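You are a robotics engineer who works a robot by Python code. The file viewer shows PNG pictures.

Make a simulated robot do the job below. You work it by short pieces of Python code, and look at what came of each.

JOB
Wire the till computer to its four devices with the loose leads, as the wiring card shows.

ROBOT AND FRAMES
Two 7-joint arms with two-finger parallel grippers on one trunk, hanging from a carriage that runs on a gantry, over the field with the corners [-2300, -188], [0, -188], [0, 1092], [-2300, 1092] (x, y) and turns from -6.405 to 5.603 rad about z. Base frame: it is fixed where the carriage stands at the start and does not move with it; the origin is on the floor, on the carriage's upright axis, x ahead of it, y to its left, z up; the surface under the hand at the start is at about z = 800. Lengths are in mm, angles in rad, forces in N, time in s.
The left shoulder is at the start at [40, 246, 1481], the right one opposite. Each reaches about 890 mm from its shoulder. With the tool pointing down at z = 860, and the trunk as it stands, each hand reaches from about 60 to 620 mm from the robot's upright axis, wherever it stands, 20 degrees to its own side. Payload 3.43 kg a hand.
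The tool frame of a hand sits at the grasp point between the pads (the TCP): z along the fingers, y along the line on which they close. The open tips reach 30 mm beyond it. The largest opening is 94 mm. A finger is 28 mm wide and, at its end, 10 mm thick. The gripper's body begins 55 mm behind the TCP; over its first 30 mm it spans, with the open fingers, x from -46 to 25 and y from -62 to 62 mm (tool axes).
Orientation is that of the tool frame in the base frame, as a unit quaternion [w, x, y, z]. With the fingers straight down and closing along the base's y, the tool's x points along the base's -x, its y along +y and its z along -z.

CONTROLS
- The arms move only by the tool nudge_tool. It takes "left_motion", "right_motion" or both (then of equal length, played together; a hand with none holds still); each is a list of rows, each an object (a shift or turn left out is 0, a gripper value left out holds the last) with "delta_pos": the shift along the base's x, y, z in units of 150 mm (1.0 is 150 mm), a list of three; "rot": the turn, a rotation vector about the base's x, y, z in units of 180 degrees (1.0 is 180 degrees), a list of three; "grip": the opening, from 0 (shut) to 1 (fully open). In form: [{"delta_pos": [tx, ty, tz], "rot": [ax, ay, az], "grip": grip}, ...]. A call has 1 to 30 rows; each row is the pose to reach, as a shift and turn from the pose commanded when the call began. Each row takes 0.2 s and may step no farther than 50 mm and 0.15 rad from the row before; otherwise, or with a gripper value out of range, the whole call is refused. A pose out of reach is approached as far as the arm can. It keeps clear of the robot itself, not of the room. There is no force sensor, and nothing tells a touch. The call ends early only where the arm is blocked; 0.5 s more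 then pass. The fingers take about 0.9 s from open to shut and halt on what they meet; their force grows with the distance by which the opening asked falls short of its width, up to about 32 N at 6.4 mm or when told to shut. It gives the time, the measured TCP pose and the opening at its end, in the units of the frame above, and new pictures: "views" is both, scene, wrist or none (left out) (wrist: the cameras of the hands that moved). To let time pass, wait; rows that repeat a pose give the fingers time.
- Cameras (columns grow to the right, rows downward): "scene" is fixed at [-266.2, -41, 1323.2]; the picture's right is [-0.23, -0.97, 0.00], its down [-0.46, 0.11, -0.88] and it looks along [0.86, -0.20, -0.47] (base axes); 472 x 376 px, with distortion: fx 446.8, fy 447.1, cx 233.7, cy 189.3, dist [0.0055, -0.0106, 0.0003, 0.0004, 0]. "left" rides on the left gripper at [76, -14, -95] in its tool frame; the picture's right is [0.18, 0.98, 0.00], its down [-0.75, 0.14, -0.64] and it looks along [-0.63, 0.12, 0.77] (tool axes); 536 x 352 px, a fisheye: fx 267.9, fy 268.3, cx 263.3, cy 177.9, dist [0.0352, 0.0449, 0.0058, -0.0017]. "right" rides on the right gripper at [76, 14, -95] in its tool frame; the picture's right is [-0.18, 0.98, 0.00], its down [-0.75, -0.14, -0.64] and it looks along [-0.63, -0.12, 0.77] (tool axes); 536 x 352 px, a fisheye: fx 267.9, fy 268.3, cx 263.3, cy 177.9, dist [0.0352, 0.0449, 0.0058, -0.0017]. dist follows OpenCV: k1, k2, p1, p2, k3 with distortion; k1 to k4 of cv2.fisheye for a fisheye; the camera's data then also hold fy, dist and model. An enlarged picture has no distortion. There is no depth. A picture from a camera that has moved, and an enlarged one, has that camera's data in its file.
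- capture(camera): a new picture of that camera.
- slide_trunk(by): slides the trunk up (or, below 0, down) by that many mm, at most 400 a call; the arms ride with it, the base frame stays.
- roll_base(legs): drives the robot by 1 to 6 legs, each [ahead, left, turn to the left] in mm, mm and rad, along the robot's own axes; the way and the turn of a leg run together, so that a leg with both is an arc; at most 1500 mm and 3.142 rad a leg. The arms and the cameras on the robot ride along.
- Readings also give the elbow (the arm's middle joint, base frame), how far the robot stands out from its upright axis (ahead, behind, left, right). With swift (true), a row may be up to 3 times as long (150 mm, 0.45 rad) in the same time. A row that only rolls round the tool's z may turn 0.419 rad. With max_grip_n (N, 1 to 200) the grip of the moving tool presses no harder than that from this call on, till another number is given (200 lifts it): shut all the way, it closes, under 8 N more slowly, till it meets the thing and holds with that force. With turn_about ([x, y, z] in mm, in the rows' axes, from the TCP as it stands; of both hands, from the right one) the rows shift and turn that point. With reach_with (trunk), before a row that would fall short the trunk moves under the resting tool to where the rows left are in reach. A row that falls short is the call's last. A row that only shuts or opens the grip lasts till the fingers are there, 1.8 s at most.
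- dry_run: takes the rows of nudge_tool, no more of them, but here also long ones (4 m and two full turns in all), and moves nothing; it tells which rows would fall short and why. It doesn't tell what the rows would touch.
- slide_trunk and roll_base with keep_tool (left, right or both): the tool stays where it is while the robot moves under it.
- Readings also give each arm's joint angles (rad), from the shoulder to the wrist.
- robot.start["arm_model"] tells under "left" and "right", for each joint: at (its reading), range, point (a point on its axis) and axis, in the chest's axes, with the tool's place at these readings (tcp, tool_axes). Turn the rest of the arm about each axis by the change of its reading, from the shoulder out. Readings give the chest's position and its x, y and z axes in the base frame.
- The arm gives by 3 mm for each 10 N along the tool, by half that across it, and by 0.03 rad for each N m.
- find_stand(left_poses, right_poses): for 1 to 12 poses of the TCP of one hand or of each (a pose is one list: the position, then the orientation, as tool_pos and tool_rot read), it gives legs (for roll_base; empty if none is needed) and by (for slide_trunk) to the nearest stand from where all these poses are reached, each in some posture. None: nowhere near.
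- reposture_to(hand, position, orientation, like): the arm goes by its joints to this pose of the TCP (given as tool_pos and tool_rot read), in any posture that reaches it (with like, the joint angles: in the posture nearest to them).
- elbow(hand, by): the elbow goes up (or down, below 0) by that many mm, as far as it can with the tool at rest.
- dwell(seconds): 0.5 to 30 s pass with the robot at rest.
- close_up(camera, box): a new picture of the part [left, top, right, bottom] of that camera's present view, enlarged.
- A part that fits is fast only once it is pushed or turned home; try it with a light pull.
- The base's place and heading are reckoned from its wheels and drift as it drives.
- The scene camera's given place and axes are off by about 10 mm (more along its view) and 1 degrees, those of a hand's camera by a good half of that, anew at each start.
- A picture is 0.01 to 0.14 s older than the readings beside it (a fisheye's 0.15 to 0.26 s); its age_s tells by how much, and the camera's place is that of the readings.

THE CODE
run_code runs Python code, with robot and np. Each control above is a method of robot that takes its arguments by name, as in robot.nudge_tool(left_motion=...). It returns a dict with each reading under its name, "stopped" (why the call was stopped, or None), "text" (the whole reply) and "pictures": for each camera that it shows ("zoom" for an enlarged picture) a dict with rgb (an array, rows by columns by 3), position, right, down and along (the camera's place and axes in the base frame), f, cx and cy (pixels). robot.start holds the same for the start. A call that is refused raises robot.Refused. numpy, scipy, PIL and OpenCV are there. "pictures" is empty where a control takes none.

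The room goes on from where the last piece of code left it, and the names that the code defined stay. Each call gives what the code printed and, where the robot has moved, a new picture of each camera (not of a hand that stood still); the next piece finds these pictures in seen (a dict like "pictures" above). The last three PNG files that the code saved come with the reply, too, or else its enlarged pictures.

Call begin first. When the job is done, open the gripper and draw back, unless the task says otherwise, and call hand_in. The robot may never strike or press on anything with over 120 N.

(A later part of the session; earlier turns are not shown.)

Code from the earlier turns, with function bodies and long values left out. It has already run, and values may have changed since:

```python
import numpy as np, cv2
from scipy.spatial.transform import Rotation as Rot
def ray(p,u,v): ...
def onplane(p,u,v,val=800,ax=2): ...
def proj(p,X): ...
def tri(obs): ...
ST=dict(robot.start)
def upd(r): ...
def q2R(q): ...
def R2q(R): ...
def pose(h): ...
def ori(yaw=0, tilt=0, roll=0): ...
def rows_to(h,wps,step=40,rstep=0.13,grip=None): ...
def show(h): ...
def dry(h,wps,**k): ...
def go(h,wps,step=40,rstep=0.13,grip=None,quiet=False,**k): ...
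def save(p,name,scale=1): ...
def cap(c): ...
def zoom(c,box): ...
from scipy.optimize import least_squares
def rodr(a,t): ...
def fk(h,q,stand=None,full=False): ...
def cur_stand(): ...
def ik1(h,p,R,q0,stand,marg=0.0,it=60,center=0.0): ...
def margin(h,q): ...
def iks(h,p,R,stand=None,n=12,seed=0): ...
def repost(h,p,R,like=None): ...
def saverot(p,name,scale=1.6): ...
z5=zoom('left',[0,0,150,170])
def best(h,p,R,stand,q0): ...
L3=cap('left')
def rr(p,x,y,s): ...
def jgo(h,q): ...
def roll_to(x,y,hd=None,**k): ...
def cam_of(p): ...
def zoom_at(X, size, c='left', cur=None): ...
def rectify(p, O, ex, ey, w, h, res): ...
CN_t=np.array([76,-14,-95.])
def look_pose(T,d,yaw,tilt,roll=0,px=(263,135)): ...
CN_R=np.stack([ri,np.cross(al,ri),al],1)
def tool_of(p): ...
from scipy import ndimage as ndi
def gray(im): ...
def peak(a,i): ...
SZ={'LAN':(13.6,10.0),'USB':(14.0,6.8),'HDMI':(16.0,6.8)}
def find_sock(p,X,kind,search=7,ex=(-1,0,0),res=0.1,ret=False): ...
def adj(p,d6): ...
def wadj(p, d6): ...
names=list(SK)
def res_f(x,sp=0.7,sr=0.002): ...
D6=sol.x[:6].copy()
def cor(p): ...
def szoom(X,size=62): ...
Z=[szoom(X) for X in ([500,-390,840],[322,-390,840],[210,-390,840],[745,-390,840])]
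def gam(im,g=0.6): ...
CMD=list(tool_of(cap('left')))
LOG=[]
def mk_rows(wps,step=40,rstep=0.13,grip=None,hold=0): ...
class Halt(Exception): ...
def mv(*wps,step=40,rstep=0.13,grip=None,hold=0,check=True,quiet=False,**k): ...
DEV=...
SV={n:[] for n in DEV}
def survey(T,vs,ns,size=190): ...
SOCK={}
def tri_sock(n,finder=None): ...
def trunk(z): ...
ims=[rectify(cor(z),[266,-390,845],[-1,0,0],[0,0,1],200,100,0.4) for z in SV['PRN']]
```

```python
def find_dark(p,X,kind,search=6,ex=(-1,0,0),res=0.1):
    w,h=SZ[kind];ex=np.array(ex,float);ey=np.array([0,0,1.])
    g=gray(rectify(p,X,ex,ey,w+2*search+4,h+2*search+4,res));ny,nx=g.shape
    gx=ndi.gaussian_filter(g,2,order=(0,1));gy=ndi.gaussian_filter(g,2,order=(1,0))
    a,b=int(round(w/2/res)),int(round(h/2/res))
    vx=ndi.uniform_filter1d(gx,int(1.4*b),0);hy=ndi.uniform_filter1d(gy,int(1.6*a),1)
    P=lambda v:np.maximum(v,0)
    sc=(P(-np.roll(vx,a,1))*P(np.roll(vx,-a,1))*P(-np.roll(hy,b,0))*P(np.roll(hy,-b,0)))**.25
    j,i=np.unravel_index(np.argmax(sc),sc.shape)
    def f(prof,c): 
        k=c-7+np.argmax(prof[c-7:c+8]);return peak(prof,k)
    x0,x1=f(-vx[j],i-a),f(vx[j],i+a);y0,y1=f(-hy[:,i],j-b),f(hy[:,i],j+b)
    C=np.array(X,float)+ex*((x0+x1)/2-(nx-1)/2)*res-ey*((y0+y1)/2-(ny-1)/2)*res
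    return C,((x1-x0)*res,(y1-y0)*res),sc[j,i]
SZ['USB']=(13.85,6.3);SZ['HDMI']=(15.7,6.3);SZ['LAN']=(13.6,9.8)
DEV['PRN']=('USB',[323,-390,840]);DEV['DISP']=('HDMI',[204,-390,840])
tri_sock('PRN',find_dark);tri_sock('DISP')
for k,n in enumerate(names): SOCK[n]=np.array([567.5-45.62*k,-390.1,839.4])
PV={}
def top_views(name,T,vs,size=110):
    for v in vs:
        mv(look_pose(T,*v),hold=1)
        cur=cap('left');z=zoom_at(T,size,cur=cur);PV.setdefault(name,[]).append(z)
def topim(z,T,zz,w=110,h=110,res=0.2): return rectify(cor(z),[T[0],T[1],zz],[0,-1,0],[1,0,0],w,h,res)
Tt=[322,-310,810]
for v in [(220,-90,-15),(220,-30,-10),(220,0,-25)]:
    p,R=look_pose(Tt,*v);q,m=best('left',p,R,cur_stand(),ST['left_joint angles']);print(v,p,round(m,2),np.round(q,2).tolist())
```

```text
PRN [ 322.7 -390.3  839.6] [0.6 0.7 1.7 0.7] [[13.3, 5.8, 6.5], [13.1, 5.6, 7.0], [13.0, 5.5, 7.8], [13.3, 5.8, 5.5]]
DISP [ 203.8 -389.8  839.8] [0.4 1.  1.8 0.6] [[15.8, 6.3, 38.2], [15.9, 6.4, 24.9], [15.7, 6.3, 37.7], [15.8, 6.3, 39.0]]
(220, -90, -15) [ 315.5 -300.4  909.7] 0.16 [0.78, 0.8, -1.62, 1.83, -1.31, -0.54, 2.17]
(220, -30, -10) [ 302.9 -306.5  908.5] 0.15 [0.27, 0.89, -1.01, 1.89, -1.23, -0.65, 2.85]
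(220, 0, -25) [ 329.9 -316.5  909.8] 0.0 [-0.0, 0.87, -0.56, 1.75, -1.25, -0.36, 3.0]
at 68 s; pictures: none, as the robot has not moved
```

```python
def top_views(name,T,vs,size=140):
    for v in vs:
        mv(look_pose(T,*v,px=(263,75)),hold=1)
        cur=cap('left');z=zoom_at(T,size,cur=cur);PV.setdefault(name,[]).append(z)
mv(([315,-290,950],ori(-90,0)))
top_views('tan',Tt,[(220,-90,-12),(220,-120,10)])
Tk=[395,-135,810]
top_views('blk',Tk,[(220,-90,-12),(220,-120,10)])
ims=[topim(z,Tt,810) for z in PV['tan']]+[topim(z,Tk,810) for z in PV['blk']]
save(gam(np.vstack([np.hstack(ims[:2]),np.hstack(ims[2:])]),0.7),'a.png')
```

```text
cmd [ 315. -290.  950.] err [ 2.5  1.1 -0.2] [-2.8 -2.8 -2.8] open 93.9 q [0.48, 1.03, -1.3, 2.13, -1.17, -0.79, 2.01] chest z 1469.3 t 69.7
cmd [ 323.1 -339.   919.4] err [ 3.  -0.7  1.4] [ 0.2 -5.2 -4.8] open 93.9 q [0.71, 0.78, -1.43, 1.78, -1.4, -0.58, 2.11] chest z 1469.6 t 70.7
cmd [ 330.  -298.3  922.3] err [ 1.6 -0.3  0.8] [-2.6 -4.8  2.8] open 93.9 q [0.56, 1.16, -1.56, 2.08, -0.61, -0.68, 1.12] chest z 1469.5 t 72.1
cmd [ 396.1 -164.   919.4] err [1.8 1.  0.3] [ 0.2 -5.5 -2. ] open 93.9 q [0.49, 1.29, -1.53, 2.05, -0.94, -0.62, 1.76] chest z 1469.5 t 73.6
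cmd [ 403.  -123.3  922.3] err [2.8 0.7 1.7] [-3.1 -0.7 -2. ] open 93.9 q [0.26, 1.56, -1.7, 2.1, -0.04, -0.4, 0.67] chest z 1469.5 t 75.3
at 75 s; pictures: scene, left, a.png
```

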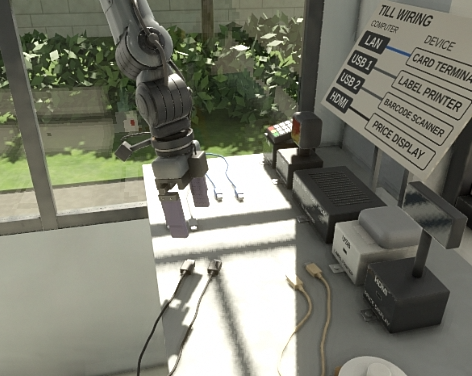

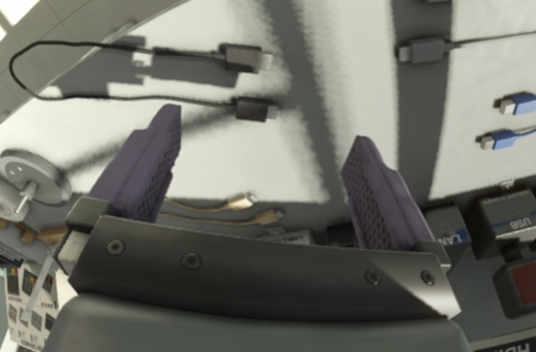

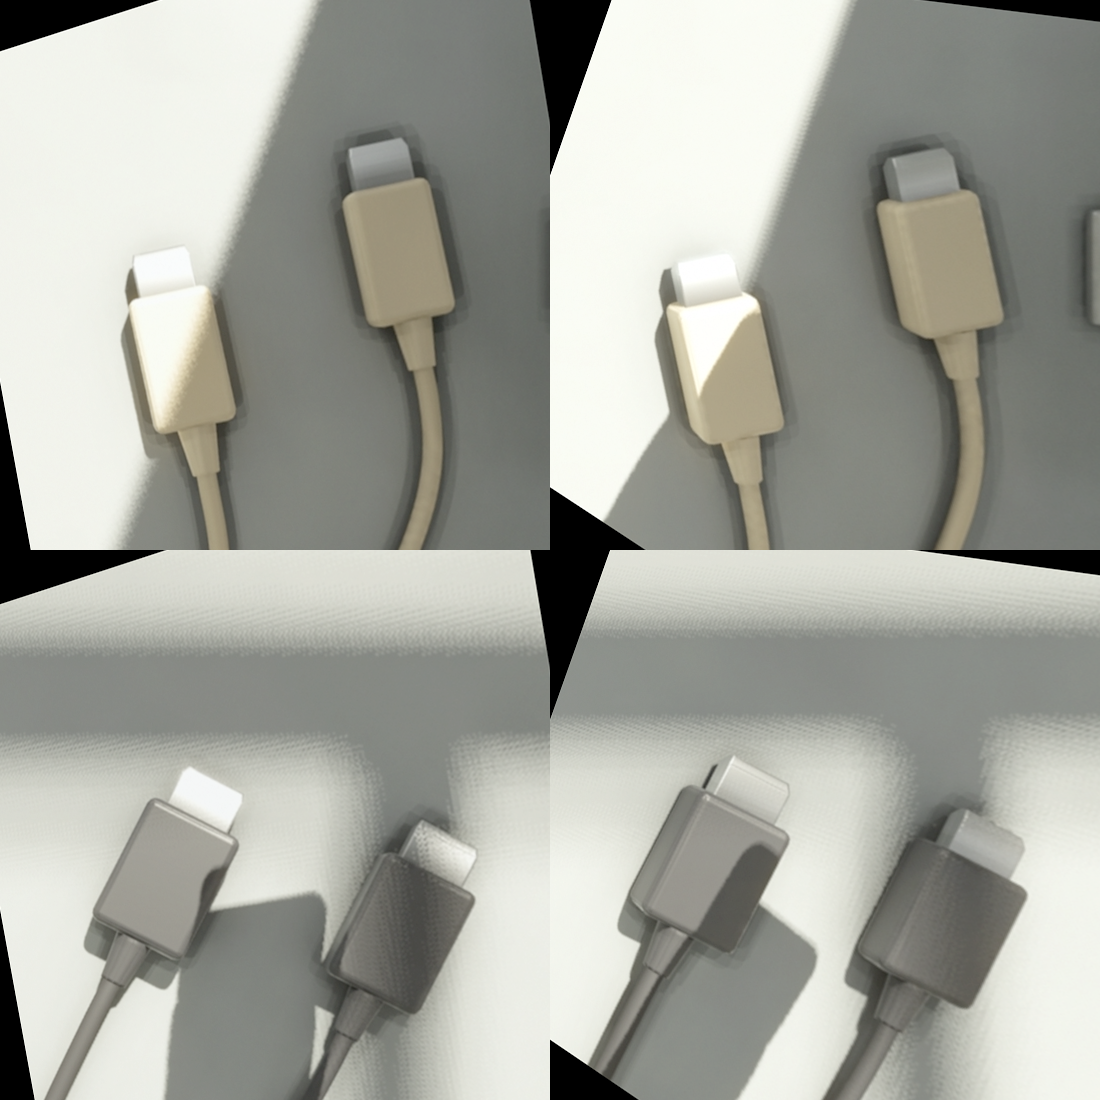

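```python
mv(([450,-200,930],ori(-100,0)))
zf=szoom([450,-200,960],130);save(gam(zf['rgb'],0.8),'b.png',2)
Tg=[548,-120,810];Tb=[645,-248,810]
top_views('gry',Tg,[(220,-90,-12),(220,-130,10)])
top_views('blu',Tb,[(220,-90,-12),(220,-130,10)])
ims=[topim(z,Tg,810) for z in PV['gry']]+[topim(z,Tb,813) for z in PV['blu']]
save(gam(np.vstack([np.hstack(ims[:2]),np.hstack(ims[2:])]),0.7),'a.png')
```

```text
cmd [ 450. -200.  930.] err [4.  1.5 1.9] [ 2.3 -5.9  6. ] open 93.9 q [0.46, 1.44, -1.48, 2.04, -0.65, -0.5, 1.32] chest z 1469.5 t 76.4
cmd [ 549.1 -149.   919.4] err [ 1.2  2.5 -0. ] [-2.5 -3.1  2.5] open 93.9 q [0.61, 1.44, -1.56, 1.75, -0.85, -0.29, 1.4] chest z 1468.1 t 77.5
cmd [ 557.9 -109.9  922.3] err [1.2 0.4 2.4] [ 1.1 -8.3 -1.5] open 93.9 q [0.44, 1.63, -1.67, 1.75, -0.26, 0.03, 0.49] chest z 1468.1 t 79.5
cmd [ 646.1 -277.   919.4] err [2.5 0.  0.1] [ -4.1 -10.    0.4] open 93.9 q [0.78, 1.12, -1.38, 1.19, -1.14, -0.19, 1.2] chest z 1468.1 t 81.6
cmd [ 654.9 -237.9  922.3] err [0.9 0.2 0.5] [-3.2 -3.9 -2.4] open 93.9 q [0.62, 1.38, -1.43, 1.35, -0.68, 0.16, 0.43] chest z 1468.1 t 83.5
at 83 s; pictures: scene, left, b.png, a.png
```

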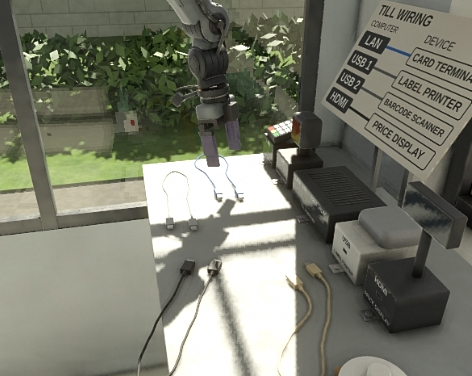

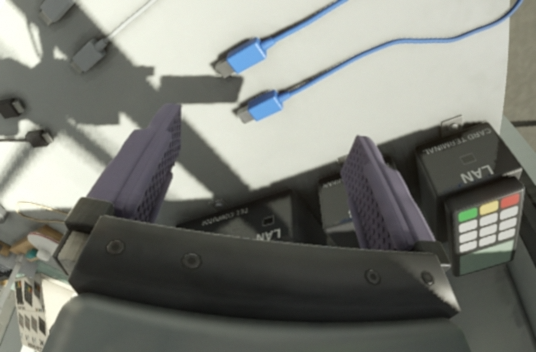

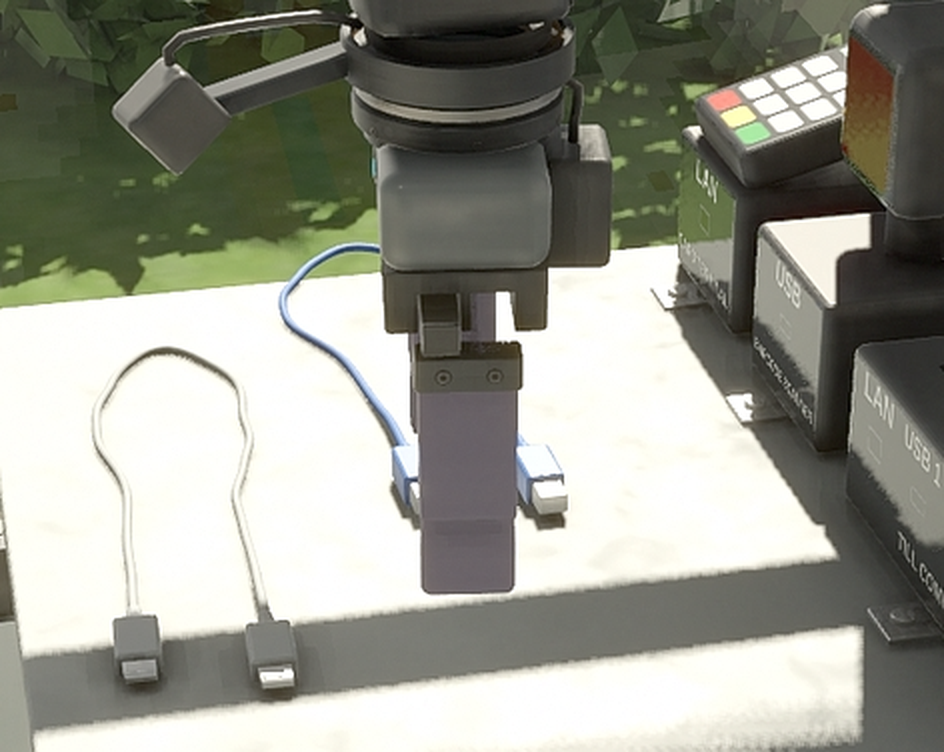

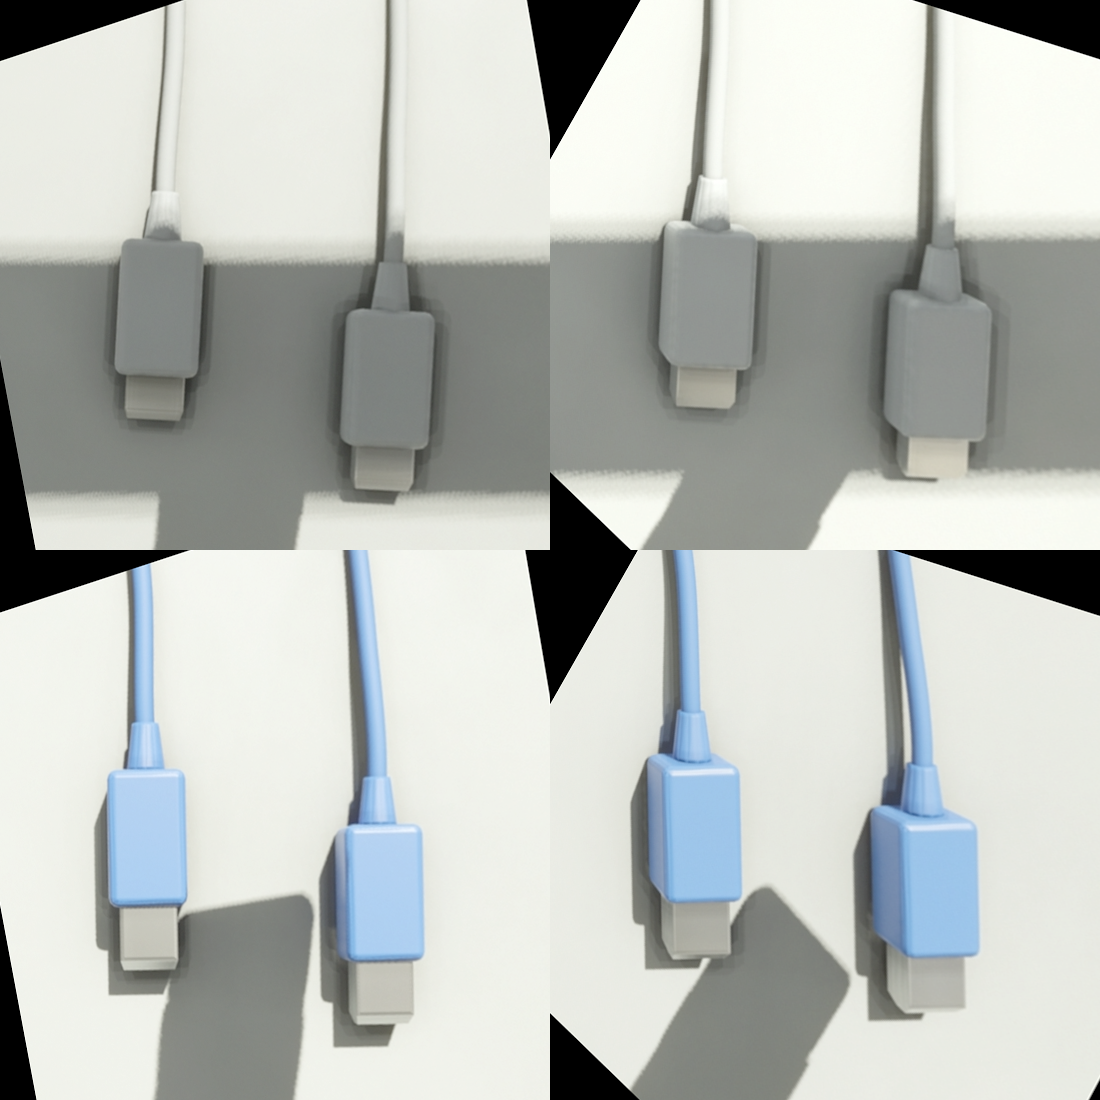

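```python
save(gam(np.hstack([SV['TERM'][0]['rgb'][::-1,::-1],SV['TERM'][3]['rgb'][::-1,::-1]]),0.7),'a.png')
# side views projected on the planes of the scanner head and keypad
zs1=szoom([740,-420,890],90)
save(gam(zs1['rgb'],0.7),'b.png',2)
print(proj(zs1,[SOCK['TERM'],SOCK['SCAN']])*2)
```

```text
[[321.3 472.2]
 [437.  623.5]]
at 83 s; pictures: a.png, b.png
```

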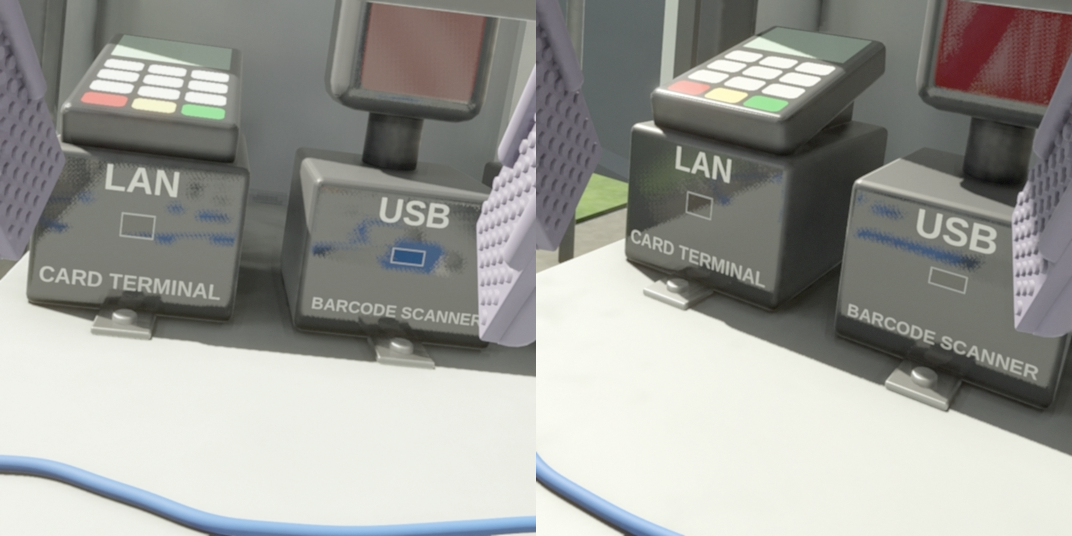

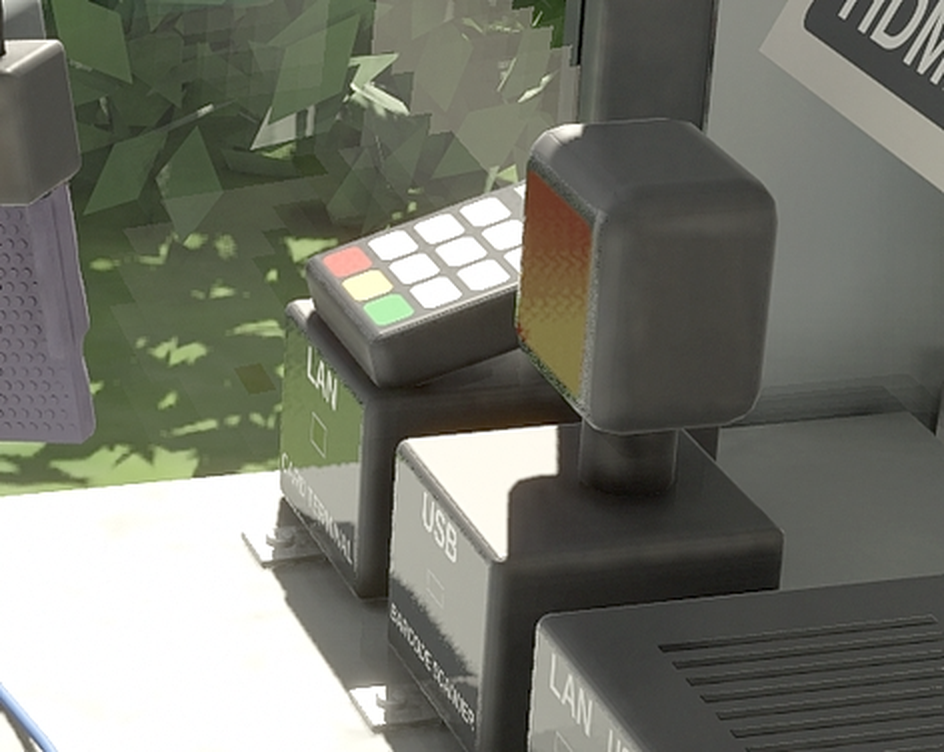

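```python
def tpx(T,zz,px,py): return np.array([T[0]+(274.5-py)*0.2,T[1]-(px-274.5)*0.2,zz])
# rough plug body centres from the near-vertical views
PL={'tanA':tpx(Tt,810,183,359),'tanB':tpx(Tt,810,400,253),'blkA':tpx(Tk,810,167,879-550),'blkB':tpx(Tk,810,402,934-550),
    'gryA':tpx(Tg,810,159,309),'gryB':tpx(Tg,810,389,380),'bluA':tpx(Tb,813,147,838-550),'bluB':tpx(Tb,813,382,893-550)}
print(PL)
f=1/1.3
sobs=[(Z[0],216*f,94*f,SOCK['LAN']),(Z[0],275*f,171*f,SOCK['U1']),(Z[0],339*f,255*f,SOCK['U2']),(Z[0],408*f,346*f,SOCK['HD']),
 (Z[1],906*f-472,211*f,SOCK['PRN']),(Z[2],316*f,722*f-376,SOCK['DISP']),(Z[3],874*f-472,638*f-376,SOCK['TERM']),(Z[3],984*f-472,783*f-376,SOCK['SCAN']),
 (zf,136/2,634/2,PL['gryA']),(zf,271/2,638/2,PL['gryB']),(zf,540/2,461/2,PL['bluB'])]
def rs(d): return np.r_[np.concatenate([(proj(adj(z,d),X)[0]-[u,v])*(2714/z['f'])/2.5 for z,u,v,X in sobs]),d[:3]/12,d[3:]/0.02]
so=least_squares(rs,np.zeros(6),x_scale=[10,10,10,.01,.01,.01]);DS=so.x;print(np.round(DS,4).tolist(),so.fun)
zz=adj(zs1,DS)
for n,(u,v,x) in dict(wft=(528,170,702),wnt=(594,222,654),wnb=(585,405,654),wfb=(522,337,702),top=(610,190,648),key1=(378,338,760),key2=(520,278,760)).items(): print(n,onplane(zz,u/2,v/2,x,0))
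zz=adj(Z[1],DS)
print('printer cover',onplane(zz,1150*f-472,150*f,290,0))
print('disp head',tri([rr(z5,275,152,1.6),rr(L3,157,595,2)])[0])
```

```text
{'tanA': array([ 305.1, -291.7,  810. ]), 'tanB': array([ 326.3, -335.1,  810. ]), 'blkA': array([ 384.1, -113.5,  810. ]), 'blkB': array([ 373.1, -160.5,  810. ]), 'gryA': array([541.1, -96.9, 810. ]), 'gryB': array([ 526.9, -142.9,  810. ]), 'bluA': array([ 642.3, -222.5,  813. ]), 'bluB': array([ 631.3, -269.5,  813. ])}
[1.9514, 1.3615, 0.5484, -0.0093, -0.0003, -0.0061] [ 0.8  0.1  0.5  0.1  0.1 -0.2 -0.2 -0.4  1.1  1.  -0.7 -0.5  0.1  0.3 -0.6 -0.2  0.9 -0.2 -0.9  0.4 -0.9 -0.2  0.2  0.1  0.  -0.5 -0.  -0.3]
wft [ 702.  -419.   958.5]
wnt [ 654.  -420.9  959.8]
wnb [ 654.  -422.6  904.8]
wfb [ 702.  -420.8  906.7]
top [ 648.  -422.3  971.1]
key1 [ 760.  -396.1  885.7]
key2 [ 760.  -441.4  901.7]
printer cover [ 290.  -426.6  874.4]
disp head [ 150.4 -456.  1008.2]
at 83 s; pictures: none, as the robot has not moved
```

```python
Lg=np.array(LOG);print(Lg.mean(0),Lg.std(0))
m=Lg.mean(0);CMD[0]=CMD[0]+m[:3];CMD[1]=Rot.from_rotvec(m[3:]/1000)*CMD[1];LOG.clear()
mv(([640,-260,960],None))
trunk(1400)
def hv(yaw): return np.array([np.cos(np.radians(yaw)),np.sin(np.radians(yaw)),0])
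c=PL['bluB'];yaw=-180.5
g=c-5.5*hv(yaw)
mv(([g[0],g[1],890],ori(yaw)),grip=40/94)
mv(([g[0],g[1],860],None),hold=2)
cur=cap('left');z=zoom_at(c,100,cur=cur);save(z['rgb'][::-1,::-1].copy(),'a.png',1.6)
zs=szoom([c[0],c[1],815]);save(zs,'b.png',1.6)
```

```text
[ 1.9  0.5  0.6 -0.8 -4.1  0.8] [0.9 1.3 1.  2.5 2.6 3. ]
cmd [ 640. -260.  960.] err [-0.5  0.2  0.6] [-1.5 -1.3 -0.5] open 93.9 q [0.67, 1.44, -1.38, 1.5, -0.77, 0.09, 0.49] chest z 1468.1 t 84.3
trunk None [-5.5, -180.6, 1401.2] [-0.5 -0.4  1.1]
cmd [ 636.8 -269.5  890. ] err [-0.4  0.6  1.3] [ 0.   0.  -5.3] open 40.2 q [0.8, 1.37, -1.47, 1.52, -0.91, -0.11, -0.32] chest z 1401.2 t 87.4
cmd [ 636.8 -269.5  860. ] err [0.6 0.7 1.4] [ 0.   0.  -1.3] open 40.2 q [0.76, 1.31, -1.48, 1.44, -0.85, -0.1, -0.34] chest z 1401.3 t 88.2
at 88 s; pictures: scene, right, left, a.png, b.png
```

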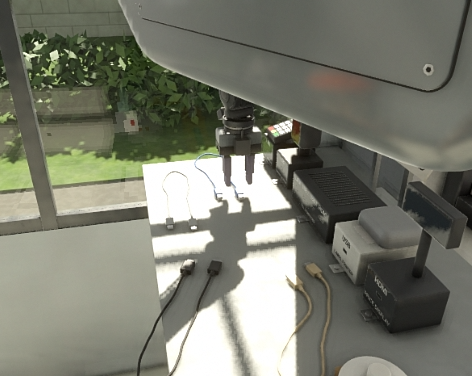

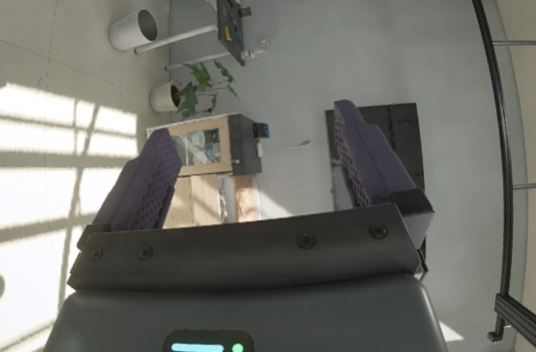

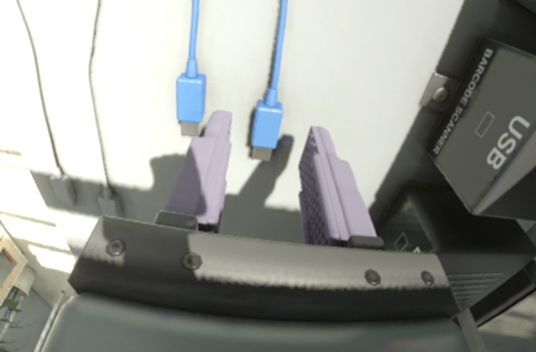

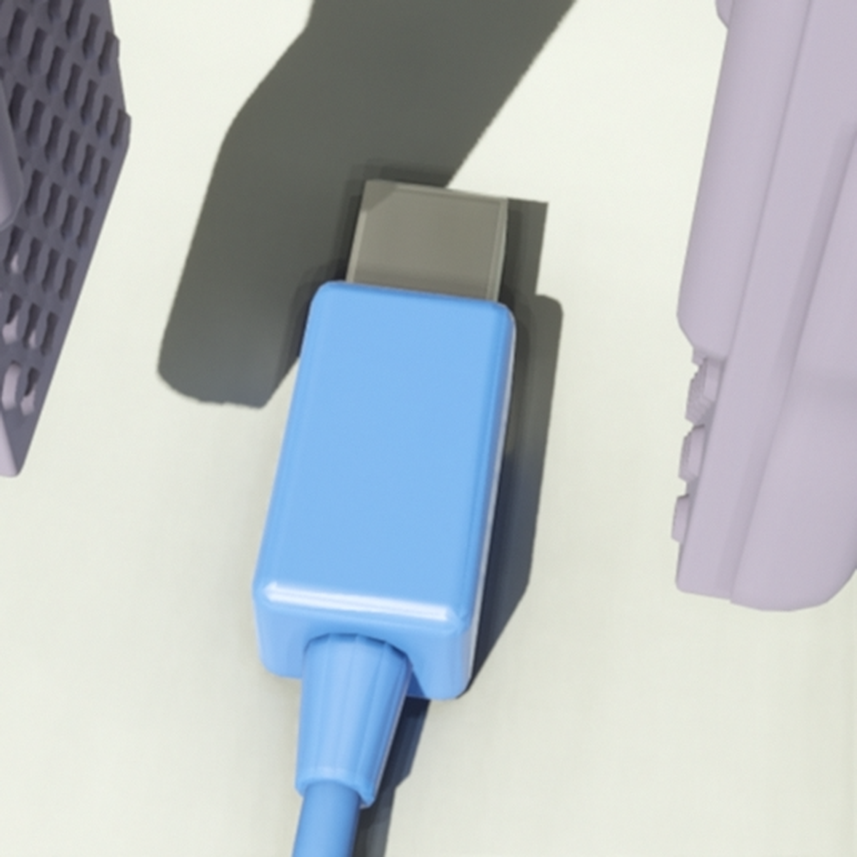

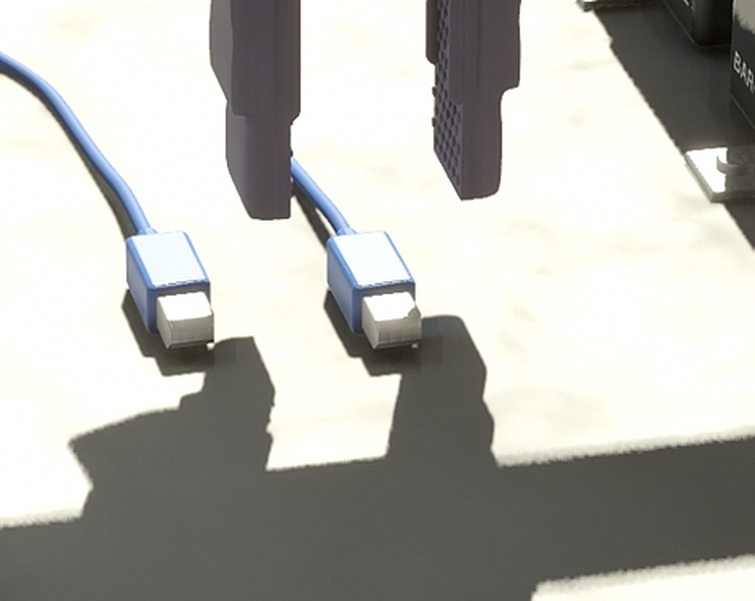

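```python
from scipy.spatial import ConvexHull
def sph(n=60):
    i=np.arange(n)+.5;ph=np.arccos(1-2*i/n);th=np.pi*(1+5**.5)*i
    return np.vstack([np.c_[np.cos(th)*np.sin(ph),np.sin(th)*np.sin(ph),np.cos(ph)],np.eye(3),-np.eye(3)])
SP=sph(120);SG=np.array([[a,b,c] for a in(-1,1) for b in(-1,1) for c in(-1,1)],float)
SPO=[SP[(SP*s>=-1e-9).all(1)] for s in SG]
def parts(D):
    Lb,Wb,Hb,Lt,Wt,Ht,ch,cw=D;r=1.3
    body=np.vstack([np.array([-Lb/2,0,0])+s*(np.array([Lb,Wb,Hb])/2-r)+r*o for s,o in zip(SG,SPO)])
    tip=np.array([[x,sy*(Wt/2-dy),sz*(Ht/2-dz)] for x,dy,dz in((-1,0,0),(Lt-1.2,0,0),(Lt,cw,ch)) for sy in(-1,1) for sz in(-1,1)])
    t=np.linspace(0,2*np.pi,12,endpoint=False)
    rel=np.vstack([np.c_[np.full(12,-Lb),4.2*np.cos(t),4.2*np.sin(t)],np.c_[np.full(12,-Lb-14),3*np.cos(t),3*np.sin(t)]])
    return body,tip,rel
def pproj(p,X):
    X=X-p['position'];d=X@p['along'];return np.c_[p['f']*(X@p['right'])/d+p['cx'],p['f']*(X@p['down'])/d+p['cy']]
def hull(uv): return uv[ConvexHull(uv).vertices]
def inside(poly,pts,m): 
    c=poly.astype(np.float32);return np.array([cv2.pointPolygonTest(c,(float(a),float(b)),True)>-m for a,b in pts])
def samples(poly,sp=4):
    a=poly;b=np.roll(poly,-1,0);L=np.linalg.norm(b-a,axis=1);cs=np.r_[0,np.cumsum(L)];s=np.arange(sp/2,cs[-1],sp);k=np.searchsorted(cs,s)-1
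    t=(b-a)[k]/L[k,None];P=a[k]+t*(s-cs[k])[:,None];N=np.c_[t[:,1],-t[:,0]];N*=np.sign(((P-poly.mean(0))*N).sum(1))[:,None];return P,N
def edges(p,P,N,rng):
    if 'lin' not in p: p['lin']=cv2.GaussianBlur(((p['rgb']/255.)**0.7*255).astype(np.float32),(0,0),0.8)
    d=np.arange(-rng-1,rng+1.01,0.25);T=np.c_[-N[:,1],N[:,0]];acc=0
    for o in(-1.5,0,1.5):
        Q=(P[:,None]+d[None,:,None]*N[:,None]+o*T[:,None]).astype(np.float32);acc=acc+cv2.remap(p['lin'],Q[...,0],Q[...,1],cv2.INTER_CUBIC,borderMode=cv2.BORDER_REPLICATE)/3
    g=np.linalg.norm(acc[:,8:]-acc[:,:-8],axis=2)/2;d=d[4:-4];k=np.argmax(np.sqrt(g)*np.exp(-.5*(d/rng/0.9)**2),1)
    for _ in range(6):
        i=np.arange(len(k));kl=np.maximum(k-1,0);kr=np.minimum(k+1,len(d)-1);k=np.where(g[i,kl]>g[i,k],kl,np.where(g[i,kr]>g[i,k],kr,k))
    return d[k],g[np.arange(len(k)),k]*((k>0)&(k<len(d)-1))
def corr(p,X,M,D,rng,occ=(),use=(0,1),sp=4):
    W=[q@M.T+X for q in parts(D)];Hs=[hull(pproj(p,w)) for w in W];front=(M.T@(p['position']-X))[0]>0;out=[]
    hh,ww=p['rgb'].shape[:2]
    for i in use:
        P,N=samples(Hs[i],sp);ok=(P[:,0]>4)&(P[:,1]>4)&(P[:,0]<ww-5)&(P[:,1]<hh-5)
        if i==1: ok&=~inside(Hs[0],P,3)
        else:
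            ok&=~inside(Hs[2],P,3)
            if front: ok&=~inside(Hs[1],P,3)
        for o,which in occ:
            if i in which: ok&=~inside(hull(pproj(p,o)),P,2)
        P,N=P[ok],N[ok]
        if len(P)==0: continue
        d,g=edges(p,P,N,rng);ok=g>2.0
        out.append((i,N[ok],((P+d[:,None]*N)*N).sum(1)[ok],(P+d[:,None]*N)[ok]))
    return out
def cres(p,X,M,D,cs):
    pr=parts(D);return np.concatenate([(N@pproj(p,pr[i]@M.T+X).T).max(1)-h for i,N,h,_ in cs]) if cs else np.zeros(0)
def draw(p,X,M,D,cs=(),s=2,extra=(),g=0.75,crop=None):
    im=cv2.resize(gam(p['rgb'],g),None,fx=s,fy=s,interpolation=cv2.INTER_CUBIC)
    T=lambda uv:np.round(((uv+.5)*s-.5)*16).astype(np.int32)
    Hs=[hull(pproj(p,q@M.T+X)) for q in parts(D)[:2]]
    for h,col in zip(Hs,((255,0,0),(255,255,0))): cv2.polylines(im,[T(h)],True,col,1,cv2.LINE_AA,4)
    for e in extra: cv2.polylines(im,[T(pproj(p,np.array(e)))],True,(0,255,255),1,cv2.LINE_AA,4)
    for _,_,_,Q in cs:
        for q in T(Q): cv2.circle(im,(int(q[0]),int(q[1])),16,(0,255,0),-1,cv2.LINE_AA,4)
    if crop:
        c=(np.vstack(Hs).min(0)+np.vstack(Hs).max(0))/2*s if len(crop)==1 else pproj(p,np.array([crop[1]]))[0]*s
        im=cv2.getRectSubPix(im,(crop[0],crop[0]),(float(round(c[0]))+.5,float(round(c[1]))+.5))
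    return im
def Ryaw(y,pitch=0,roll=0): return Rot.from_euler('ZYX',[y,pitch,roll],degrees=True).as_matrix()
def fit_dims(vws,X,yaw,D,rngs=(8,5,3,2.5),offs=None,sd=(1,1,1.5,1,.6,.6,.4,.4)):
    n=len(vws);D0=np.array(D,float);x=np.r_[yaw,D0,np.zeros(3*n) if offs is None else np.ravel(offs)]
    for rng in rngs:
        cs=[corr(v,X+x[9+3*i:12+3*i],Ryaw(x[0]),x[1:9],rng) for i,v in enumerate(vws)]
        def f(x): return np.concatenate([cres(v,X+x[9+3*i:12+3*i],Ryaw(x[0]),x[1:9],cs[i]) for i,v in enumerate(vws)]+[(x[1:9]-D0)/np.array(sd)*0.5,x[9:]/2])
        so=least_squares(f,x,loss='cauchy',f_scale=0.7,diff_step=None);x=so.x
    print('yaw',round(x[0],2),'D',np.round(x[1:9],2).tolist(),'offs',np.round(x[9:].reshape(n,3),1).tolist(),'mad',np.median(np.abs(so.fun)).round(2))
    return x,[draw(v,X+x[9+3*i:12+3*i],Ryaw(x[0]),x[1:9],cs[i],s=(1.3 if v['f']*1/np.linalg.norm(v['position']-X)>7 else 2.2 if v['f']/np.linalg.norm(v['position']-X)>3.5 else 4),crop=(500,)) for i,v in enumerate(vws)]
DIM={'LAN':np.array([27,15.8,13,13,11.7,8,0.8,0.2])}
vw=[cor(z),cor(PV['blu'][0]),cor(PV['blu'][1]),adj(zs,DS)]
X=np.array([c[0],c[1],806.5])+13.5*hv(yaw)
x,ims=fit_dims(vw,X,yaw,DIM['LAN'],rngs=(14,10,6,4,3,2.5))
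save(np.vstack([np.hstack(ims[:2]),np.hstack(ims[2:])]),'a.png')
```

```text
yaw -178.9 D [26.97, 15.7, 13.03, 12.69, 11.29, 8.51, 0.49, -0.02] offs [[2.8, 0.6, 0.0], [-0.3, -1.2, -0.5], [0.5, -2.7, -0.7], [-0.1, 0.0, 0.3]] mad 0.23
at 88 s; pictures: a.png
```

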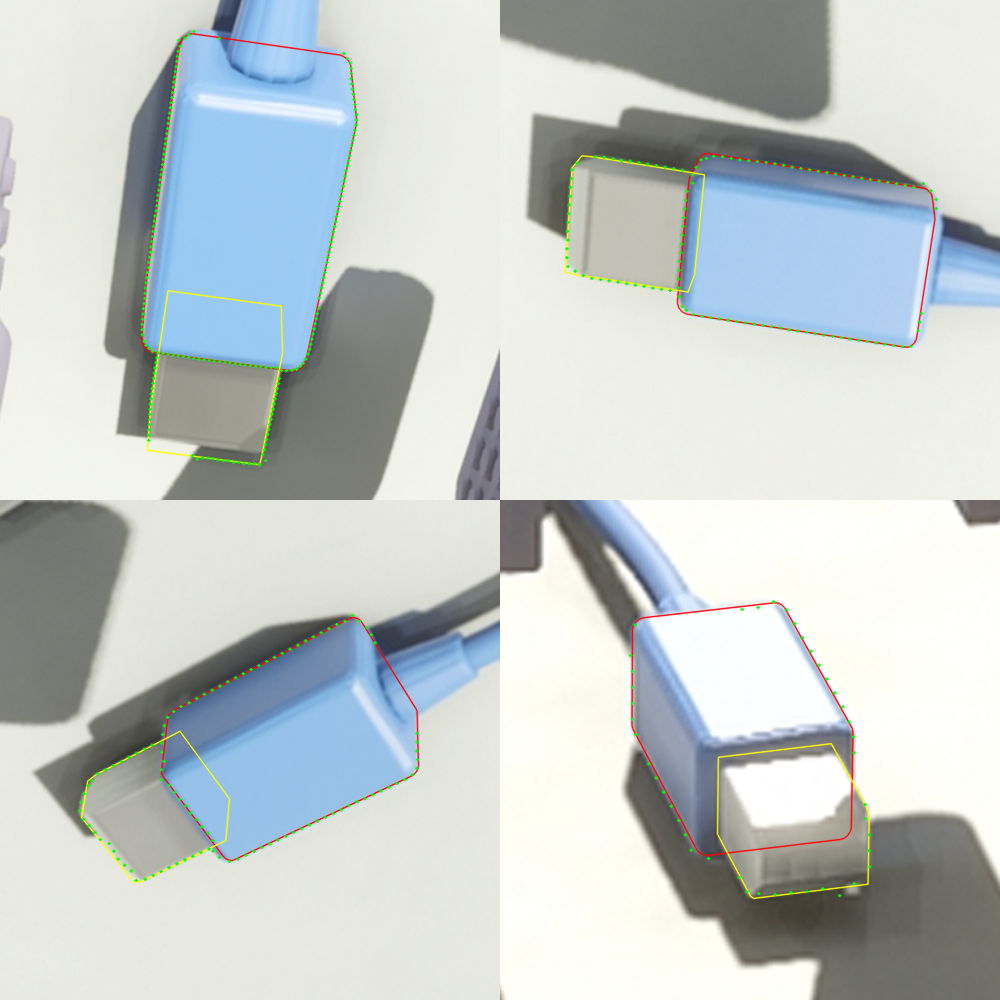

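```python
def parts(D):
    Lb,Wb,Hb,Lt,Wt,Ht,ch,cl=D;r=1.3
    body=np.vstack([np.array([-Lb/2,0,0])+s*(np.array([Lb,Wb,Hb])/2-r)+r*o for s,o in zip(SG,SPO)])
    tip=np.array([[x,sy*(Wt/2-dy),sz*(Ht/2-dz)] for x,dy,dz in((0,0,0),(Lt-cl,0,0),(Lt,0.1,ch)) for sy in(-1,1) for sz in(-1,1)])
    t=np.linspace(0,2*np.pi,12,endpoint=False)
    rel=np.vstack([np.c_[np.full(12,-Lb),4.2*np.cos(t),4.2*np.sin(t)],np.c_[np.full(12,-Lb-14),3*np.cos(t),3*np.sin(t)]])
    return body,tip,rel
x,ims=fit_dims(vw[:3],X,-179,[27,15.7,13,12.7,11.3,8.2,1.8,2.0],rngs=(3,3,2.5,2),offs=x[9:18],sd=(1,1,1,1,.6,.6,.4,.3))
save(np.hstack(ims[:3]),'a.png')
DIM['LAN']=x[1:9].copy()
F=X+x[9:12];pyaw=x[0]
tp,TR=tool_of(z);print('front in tool',TR.inv().apply(F-tp),'tp-CMD',tp-CMD[0])
g=F-19*hv(pyaw)-(tp-CMD[0]);print(g)
mv(([g[0],g[1],850],ori(pyaw)),([g[0],g[1],833],None),step=10,hold=2)
cur=cap('left');z=zoom_at(c,120,cur=cur)
zs=szoom([c[0],c[1],810]);save(np.hstack([z['rgb'][::-1,::-1],cv2.resize(zs['rgb'],(673,536))]),'b.png')
```

```text
yaw -178.77 D [27.03, 15.56, 13.32, 12.82, 11.54, 8.02, 2.38, 2.02] offs [[3.5, 0.7, 0.9], [-0.3, -1.0, 0.3], [0.5, -2.5, -0.3]] mad 0.19
front in tool [-16.3   0.   53.2] tp-CMD [0.7 0.7 0.6]
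[ 639.5 -269.   806.8]
cmd [ 639.5 -269.   833. ] err [ 0.7 -0.7  1.8] [ 2.   2.  -1.5] open 40.2 q [0.73, 1.25, -1.49, 1.34, -0.8, -0.08, -0.34] chest z 1401.2 t 89.4
at 89 s; pictures: scene, left, a.png, b.png
```

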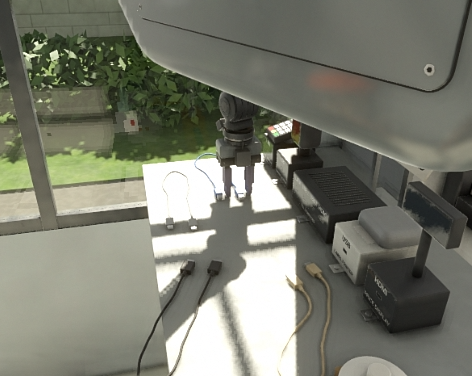

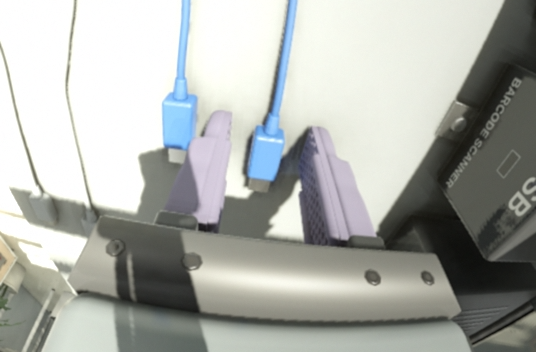

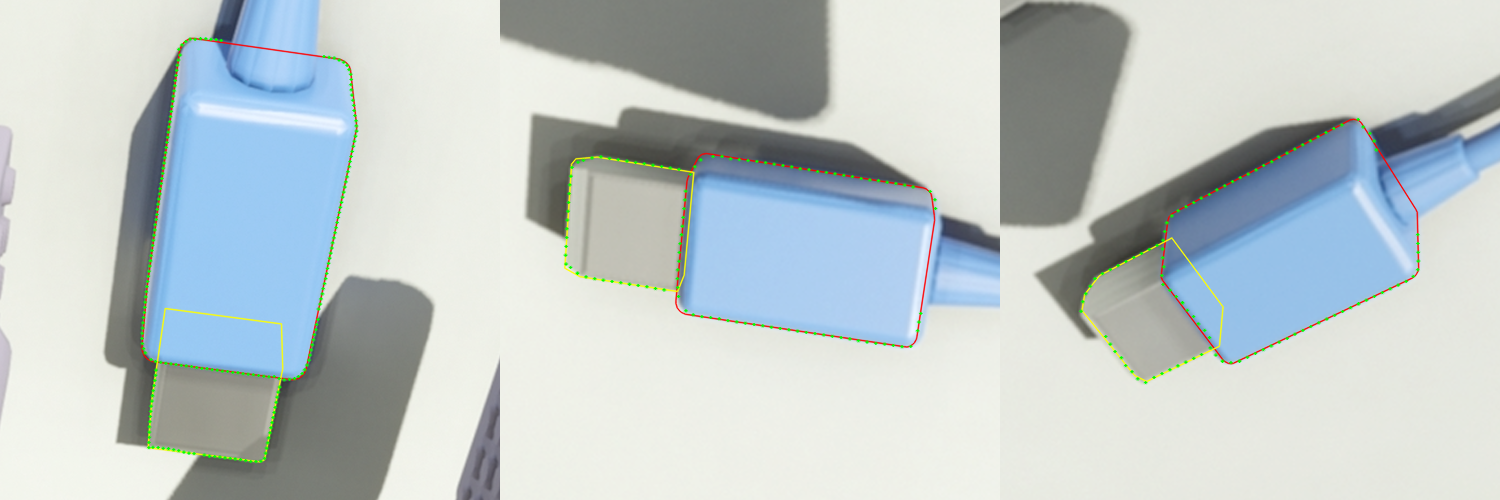

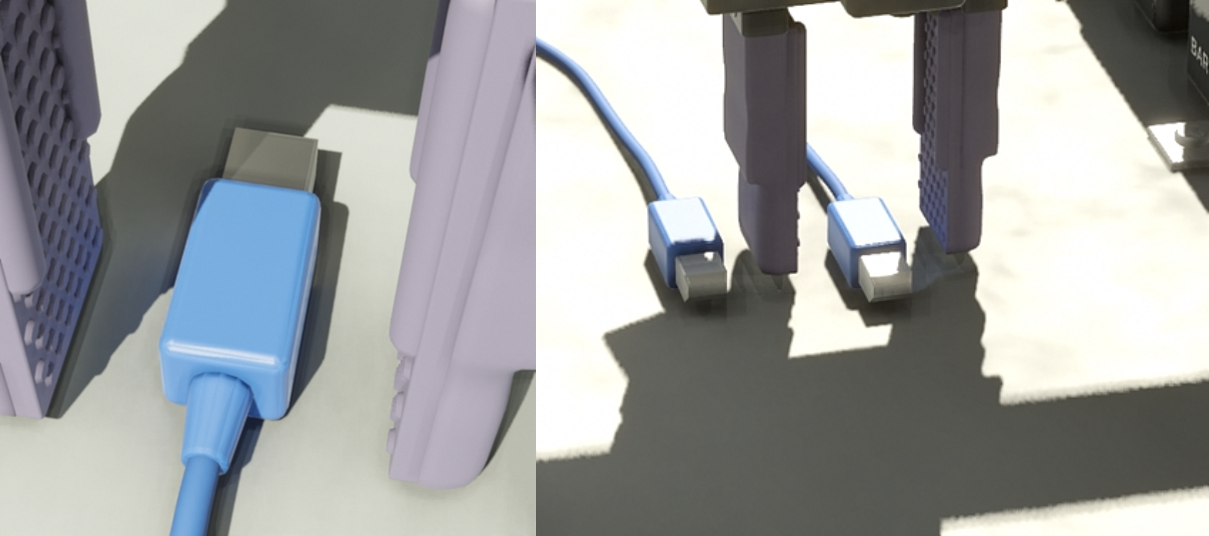

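```python
def toolcam(p):
    # the picture with its camera expressed in the tool frame (calibrated mount)
    q=dict(p);q.update(position=CN_t.copy(),right=CN_R[:,0],down=CN_R[:,1],along=CN_R[:,2]);return adj(q,D6)
M_HAND=np.diag([-1.,1,-1])   # plug axes in the tool frame
def finger_boxes(op):
    return [np.array([[x,s*y,zz] for x in(-14.5,14.5) for y in(op/2-0.2,op/2+14) for zz in(-50,31)]) for s in(-1,1)]
def fit_pose(p,X,M,D,rngs=(10,6,4,2.5,2),occ=(),use=(0,1),st=(3,3,3),sr=(2,2,2)):
    x=np.zeros(6)
    G=lambda x:(X+M@x[:3],M@Rot.from_rotvec(np.radians(x[3:])).as_matrix())
    for rng in rngs:
        cs=corr(p,*G(x),D,rng,occ,use)
        so=least_squares(lambda x:np.r_[cres(p,*G(x),D,cs),x[:3]/np.array(st),x[3:]/np.array(sr)],x,loss='cauchy',f_scale=max(0.7,rng/5));x=so.x
    return (*G(x),cs,x,np.median(np.abs(so.fun[:-6])))
mv((CMD[0]+[0,0,-1.5],None),hold=1)
cur=cap('left');zo=zoom_at(c,100,cur=cur)
Xo,Mo,cs,x,mad=fit_pose(toolcam(zo),np.array([-19,0,25.]),M_HAND,DIM['LAN'],rngs=(16,10,6,4,2.5,2))
print('open',Xo,x[3:],mad);i1=draw(toolcam(zo),Xo,Mo,DIM['LAN'],cs,s=1.2)
mv((None,None),grip=0)
mv((None,None),hold=2)
zc=zoom_at(c,100,cur=cur)
Xc,Mc,cs,x,mad=fit_pose(toolcam(zc),Xo,M_HAND,DIM['LAN'],rngs=(12,6,4,2.5,2),occ=[(b,(0,)) for b in finger_boxes(15.6)])
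print('closed',Xc,x[3:],mad);i2=draw(toolcam(zc),Xc,Mc,DIM['LAN'],cs,s=1.2)
save(np.hstack([i1[::-1,::-1],i2[::-1,::-1]]),'a.png')
```

```text
cmd [ 639.5 -269.   831.5] err [-0.  -0.5  1. ] [ 2.   0.  -1.5] open 40.2 q [0.72, 1.24, -1.49, 1.34, -0.8, -0.08, -0.34] chest z 1401.2 t 90.0
open [-20.8  -0.1  26.4] [-1.  -0.9 -0.2] 0.25
cmd [ 639.5 -269.   831.5] err [-0.1 -0.5  0.9] [ 2.   0.  -1.5] open 14.8 q [0.72, 1.24, -1.49, 1.34, -0.8, -0.08, -0.34] chest z 1401.2 t 90.7
cmd [ 639.5 -269.   831.5] err [-0.1 -0.5  0.9] [ 2.   0.  -1.5] open 14.8 q [0.72, 1.24, -1.49, 1.34, -0.8, -0.08, -0.34] chest z 1401.2 t 91.4
closed [-21.9  -0.1  26.9] [-1.6 -2.8 -0.1] 0.19185176241651192
at 91 s; pictures: scene, left, a.png
```

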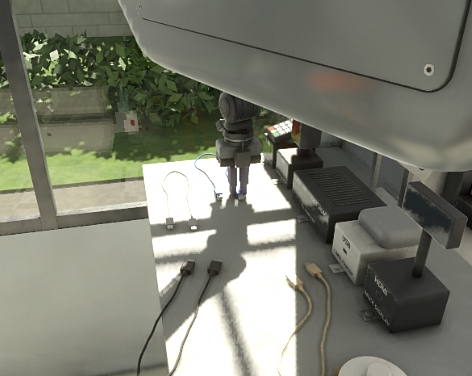

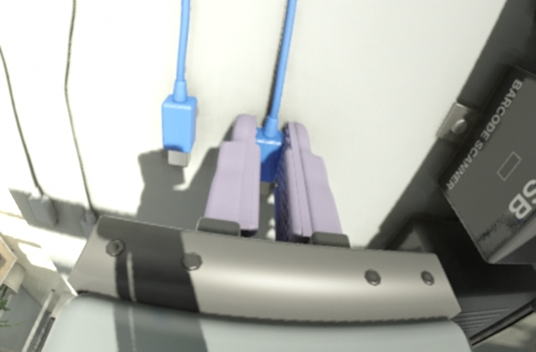

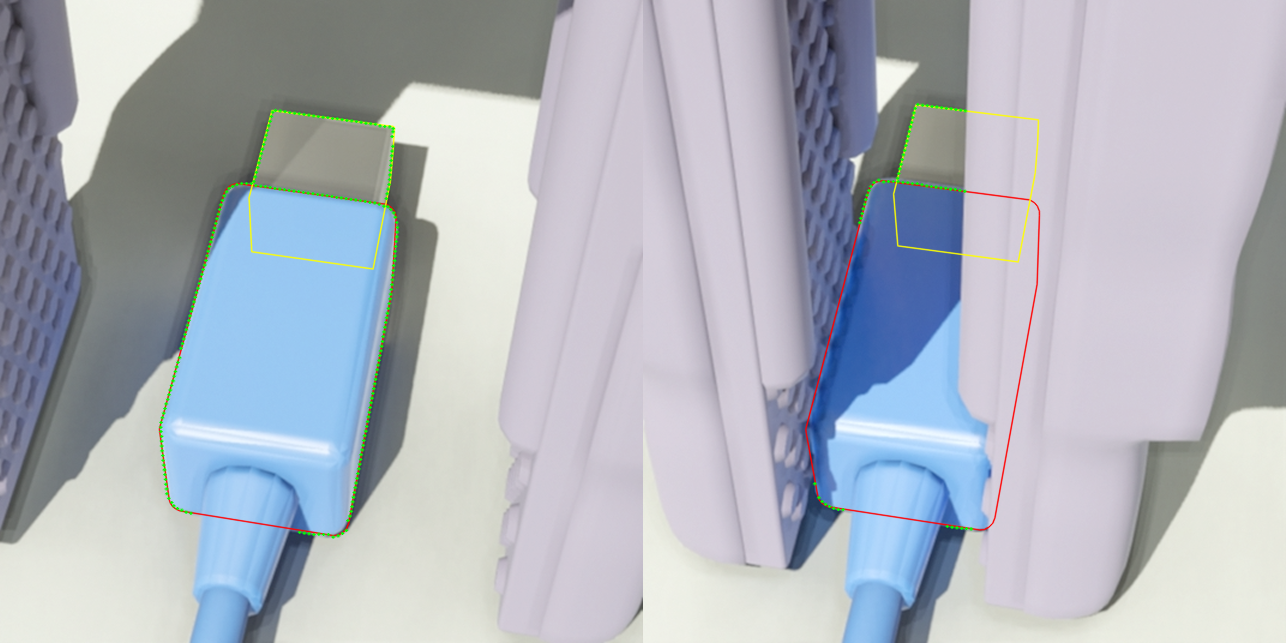

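```python
PIN=np.array([-21.0,-0.1,26.2]);KIND='LAN'
def tcp_for(sock,gap,R): 
    # TCP that puts the plug's tip end 'gap' mm in front of the socket
    return SOCK[sock]+np.array([0,gap+DIM[KIND][3],0])-R.apply(PIN)
R90=ori(-90)
mv((CMD[0]+[0,0,20],None),step=10)
mv((CMD[0]+[0,0,45],None),([720,-285,900],ori(-135)),([794,-305,890],R90),(tcp_for('TERM',20,R90),R90),step=25,rstep=0.1,hold=2)
cur=cap('left');zh=zoom_at(tool_of(cur)[0]+R90.apply([-30,0,22]),100,cur=cur);zs=szoom(SOCK['TERM']+[0,20,0])
save(gam(np.hstack([zh['rgb'][::-1,::-1],cv2.resize(zs['rgb'],(673,536))]),0.75),'a.png')
```

```text
cmd [ 639.5 -269.   851.5] err [ 0.8 -0.6  0.4] [ 2.   0.  -1.5] open 14.8 q [0.74, 1.29, -1.48, 1.4, -0.84, -0.09, -0.32] chest z 1401.2 t 92.2
cmd [ 794.4 -335.7  865.5] err [ 0.2 -0.3  0.2] [-5.7 -5.7 -0. ] open 14.7 q [1.04, 0.71, -2.28, 0.22, -0.66, 0.79, 1.24] chest z 1399.2 t 96.8
at 97 s; pictures: scene, left, a.png
```

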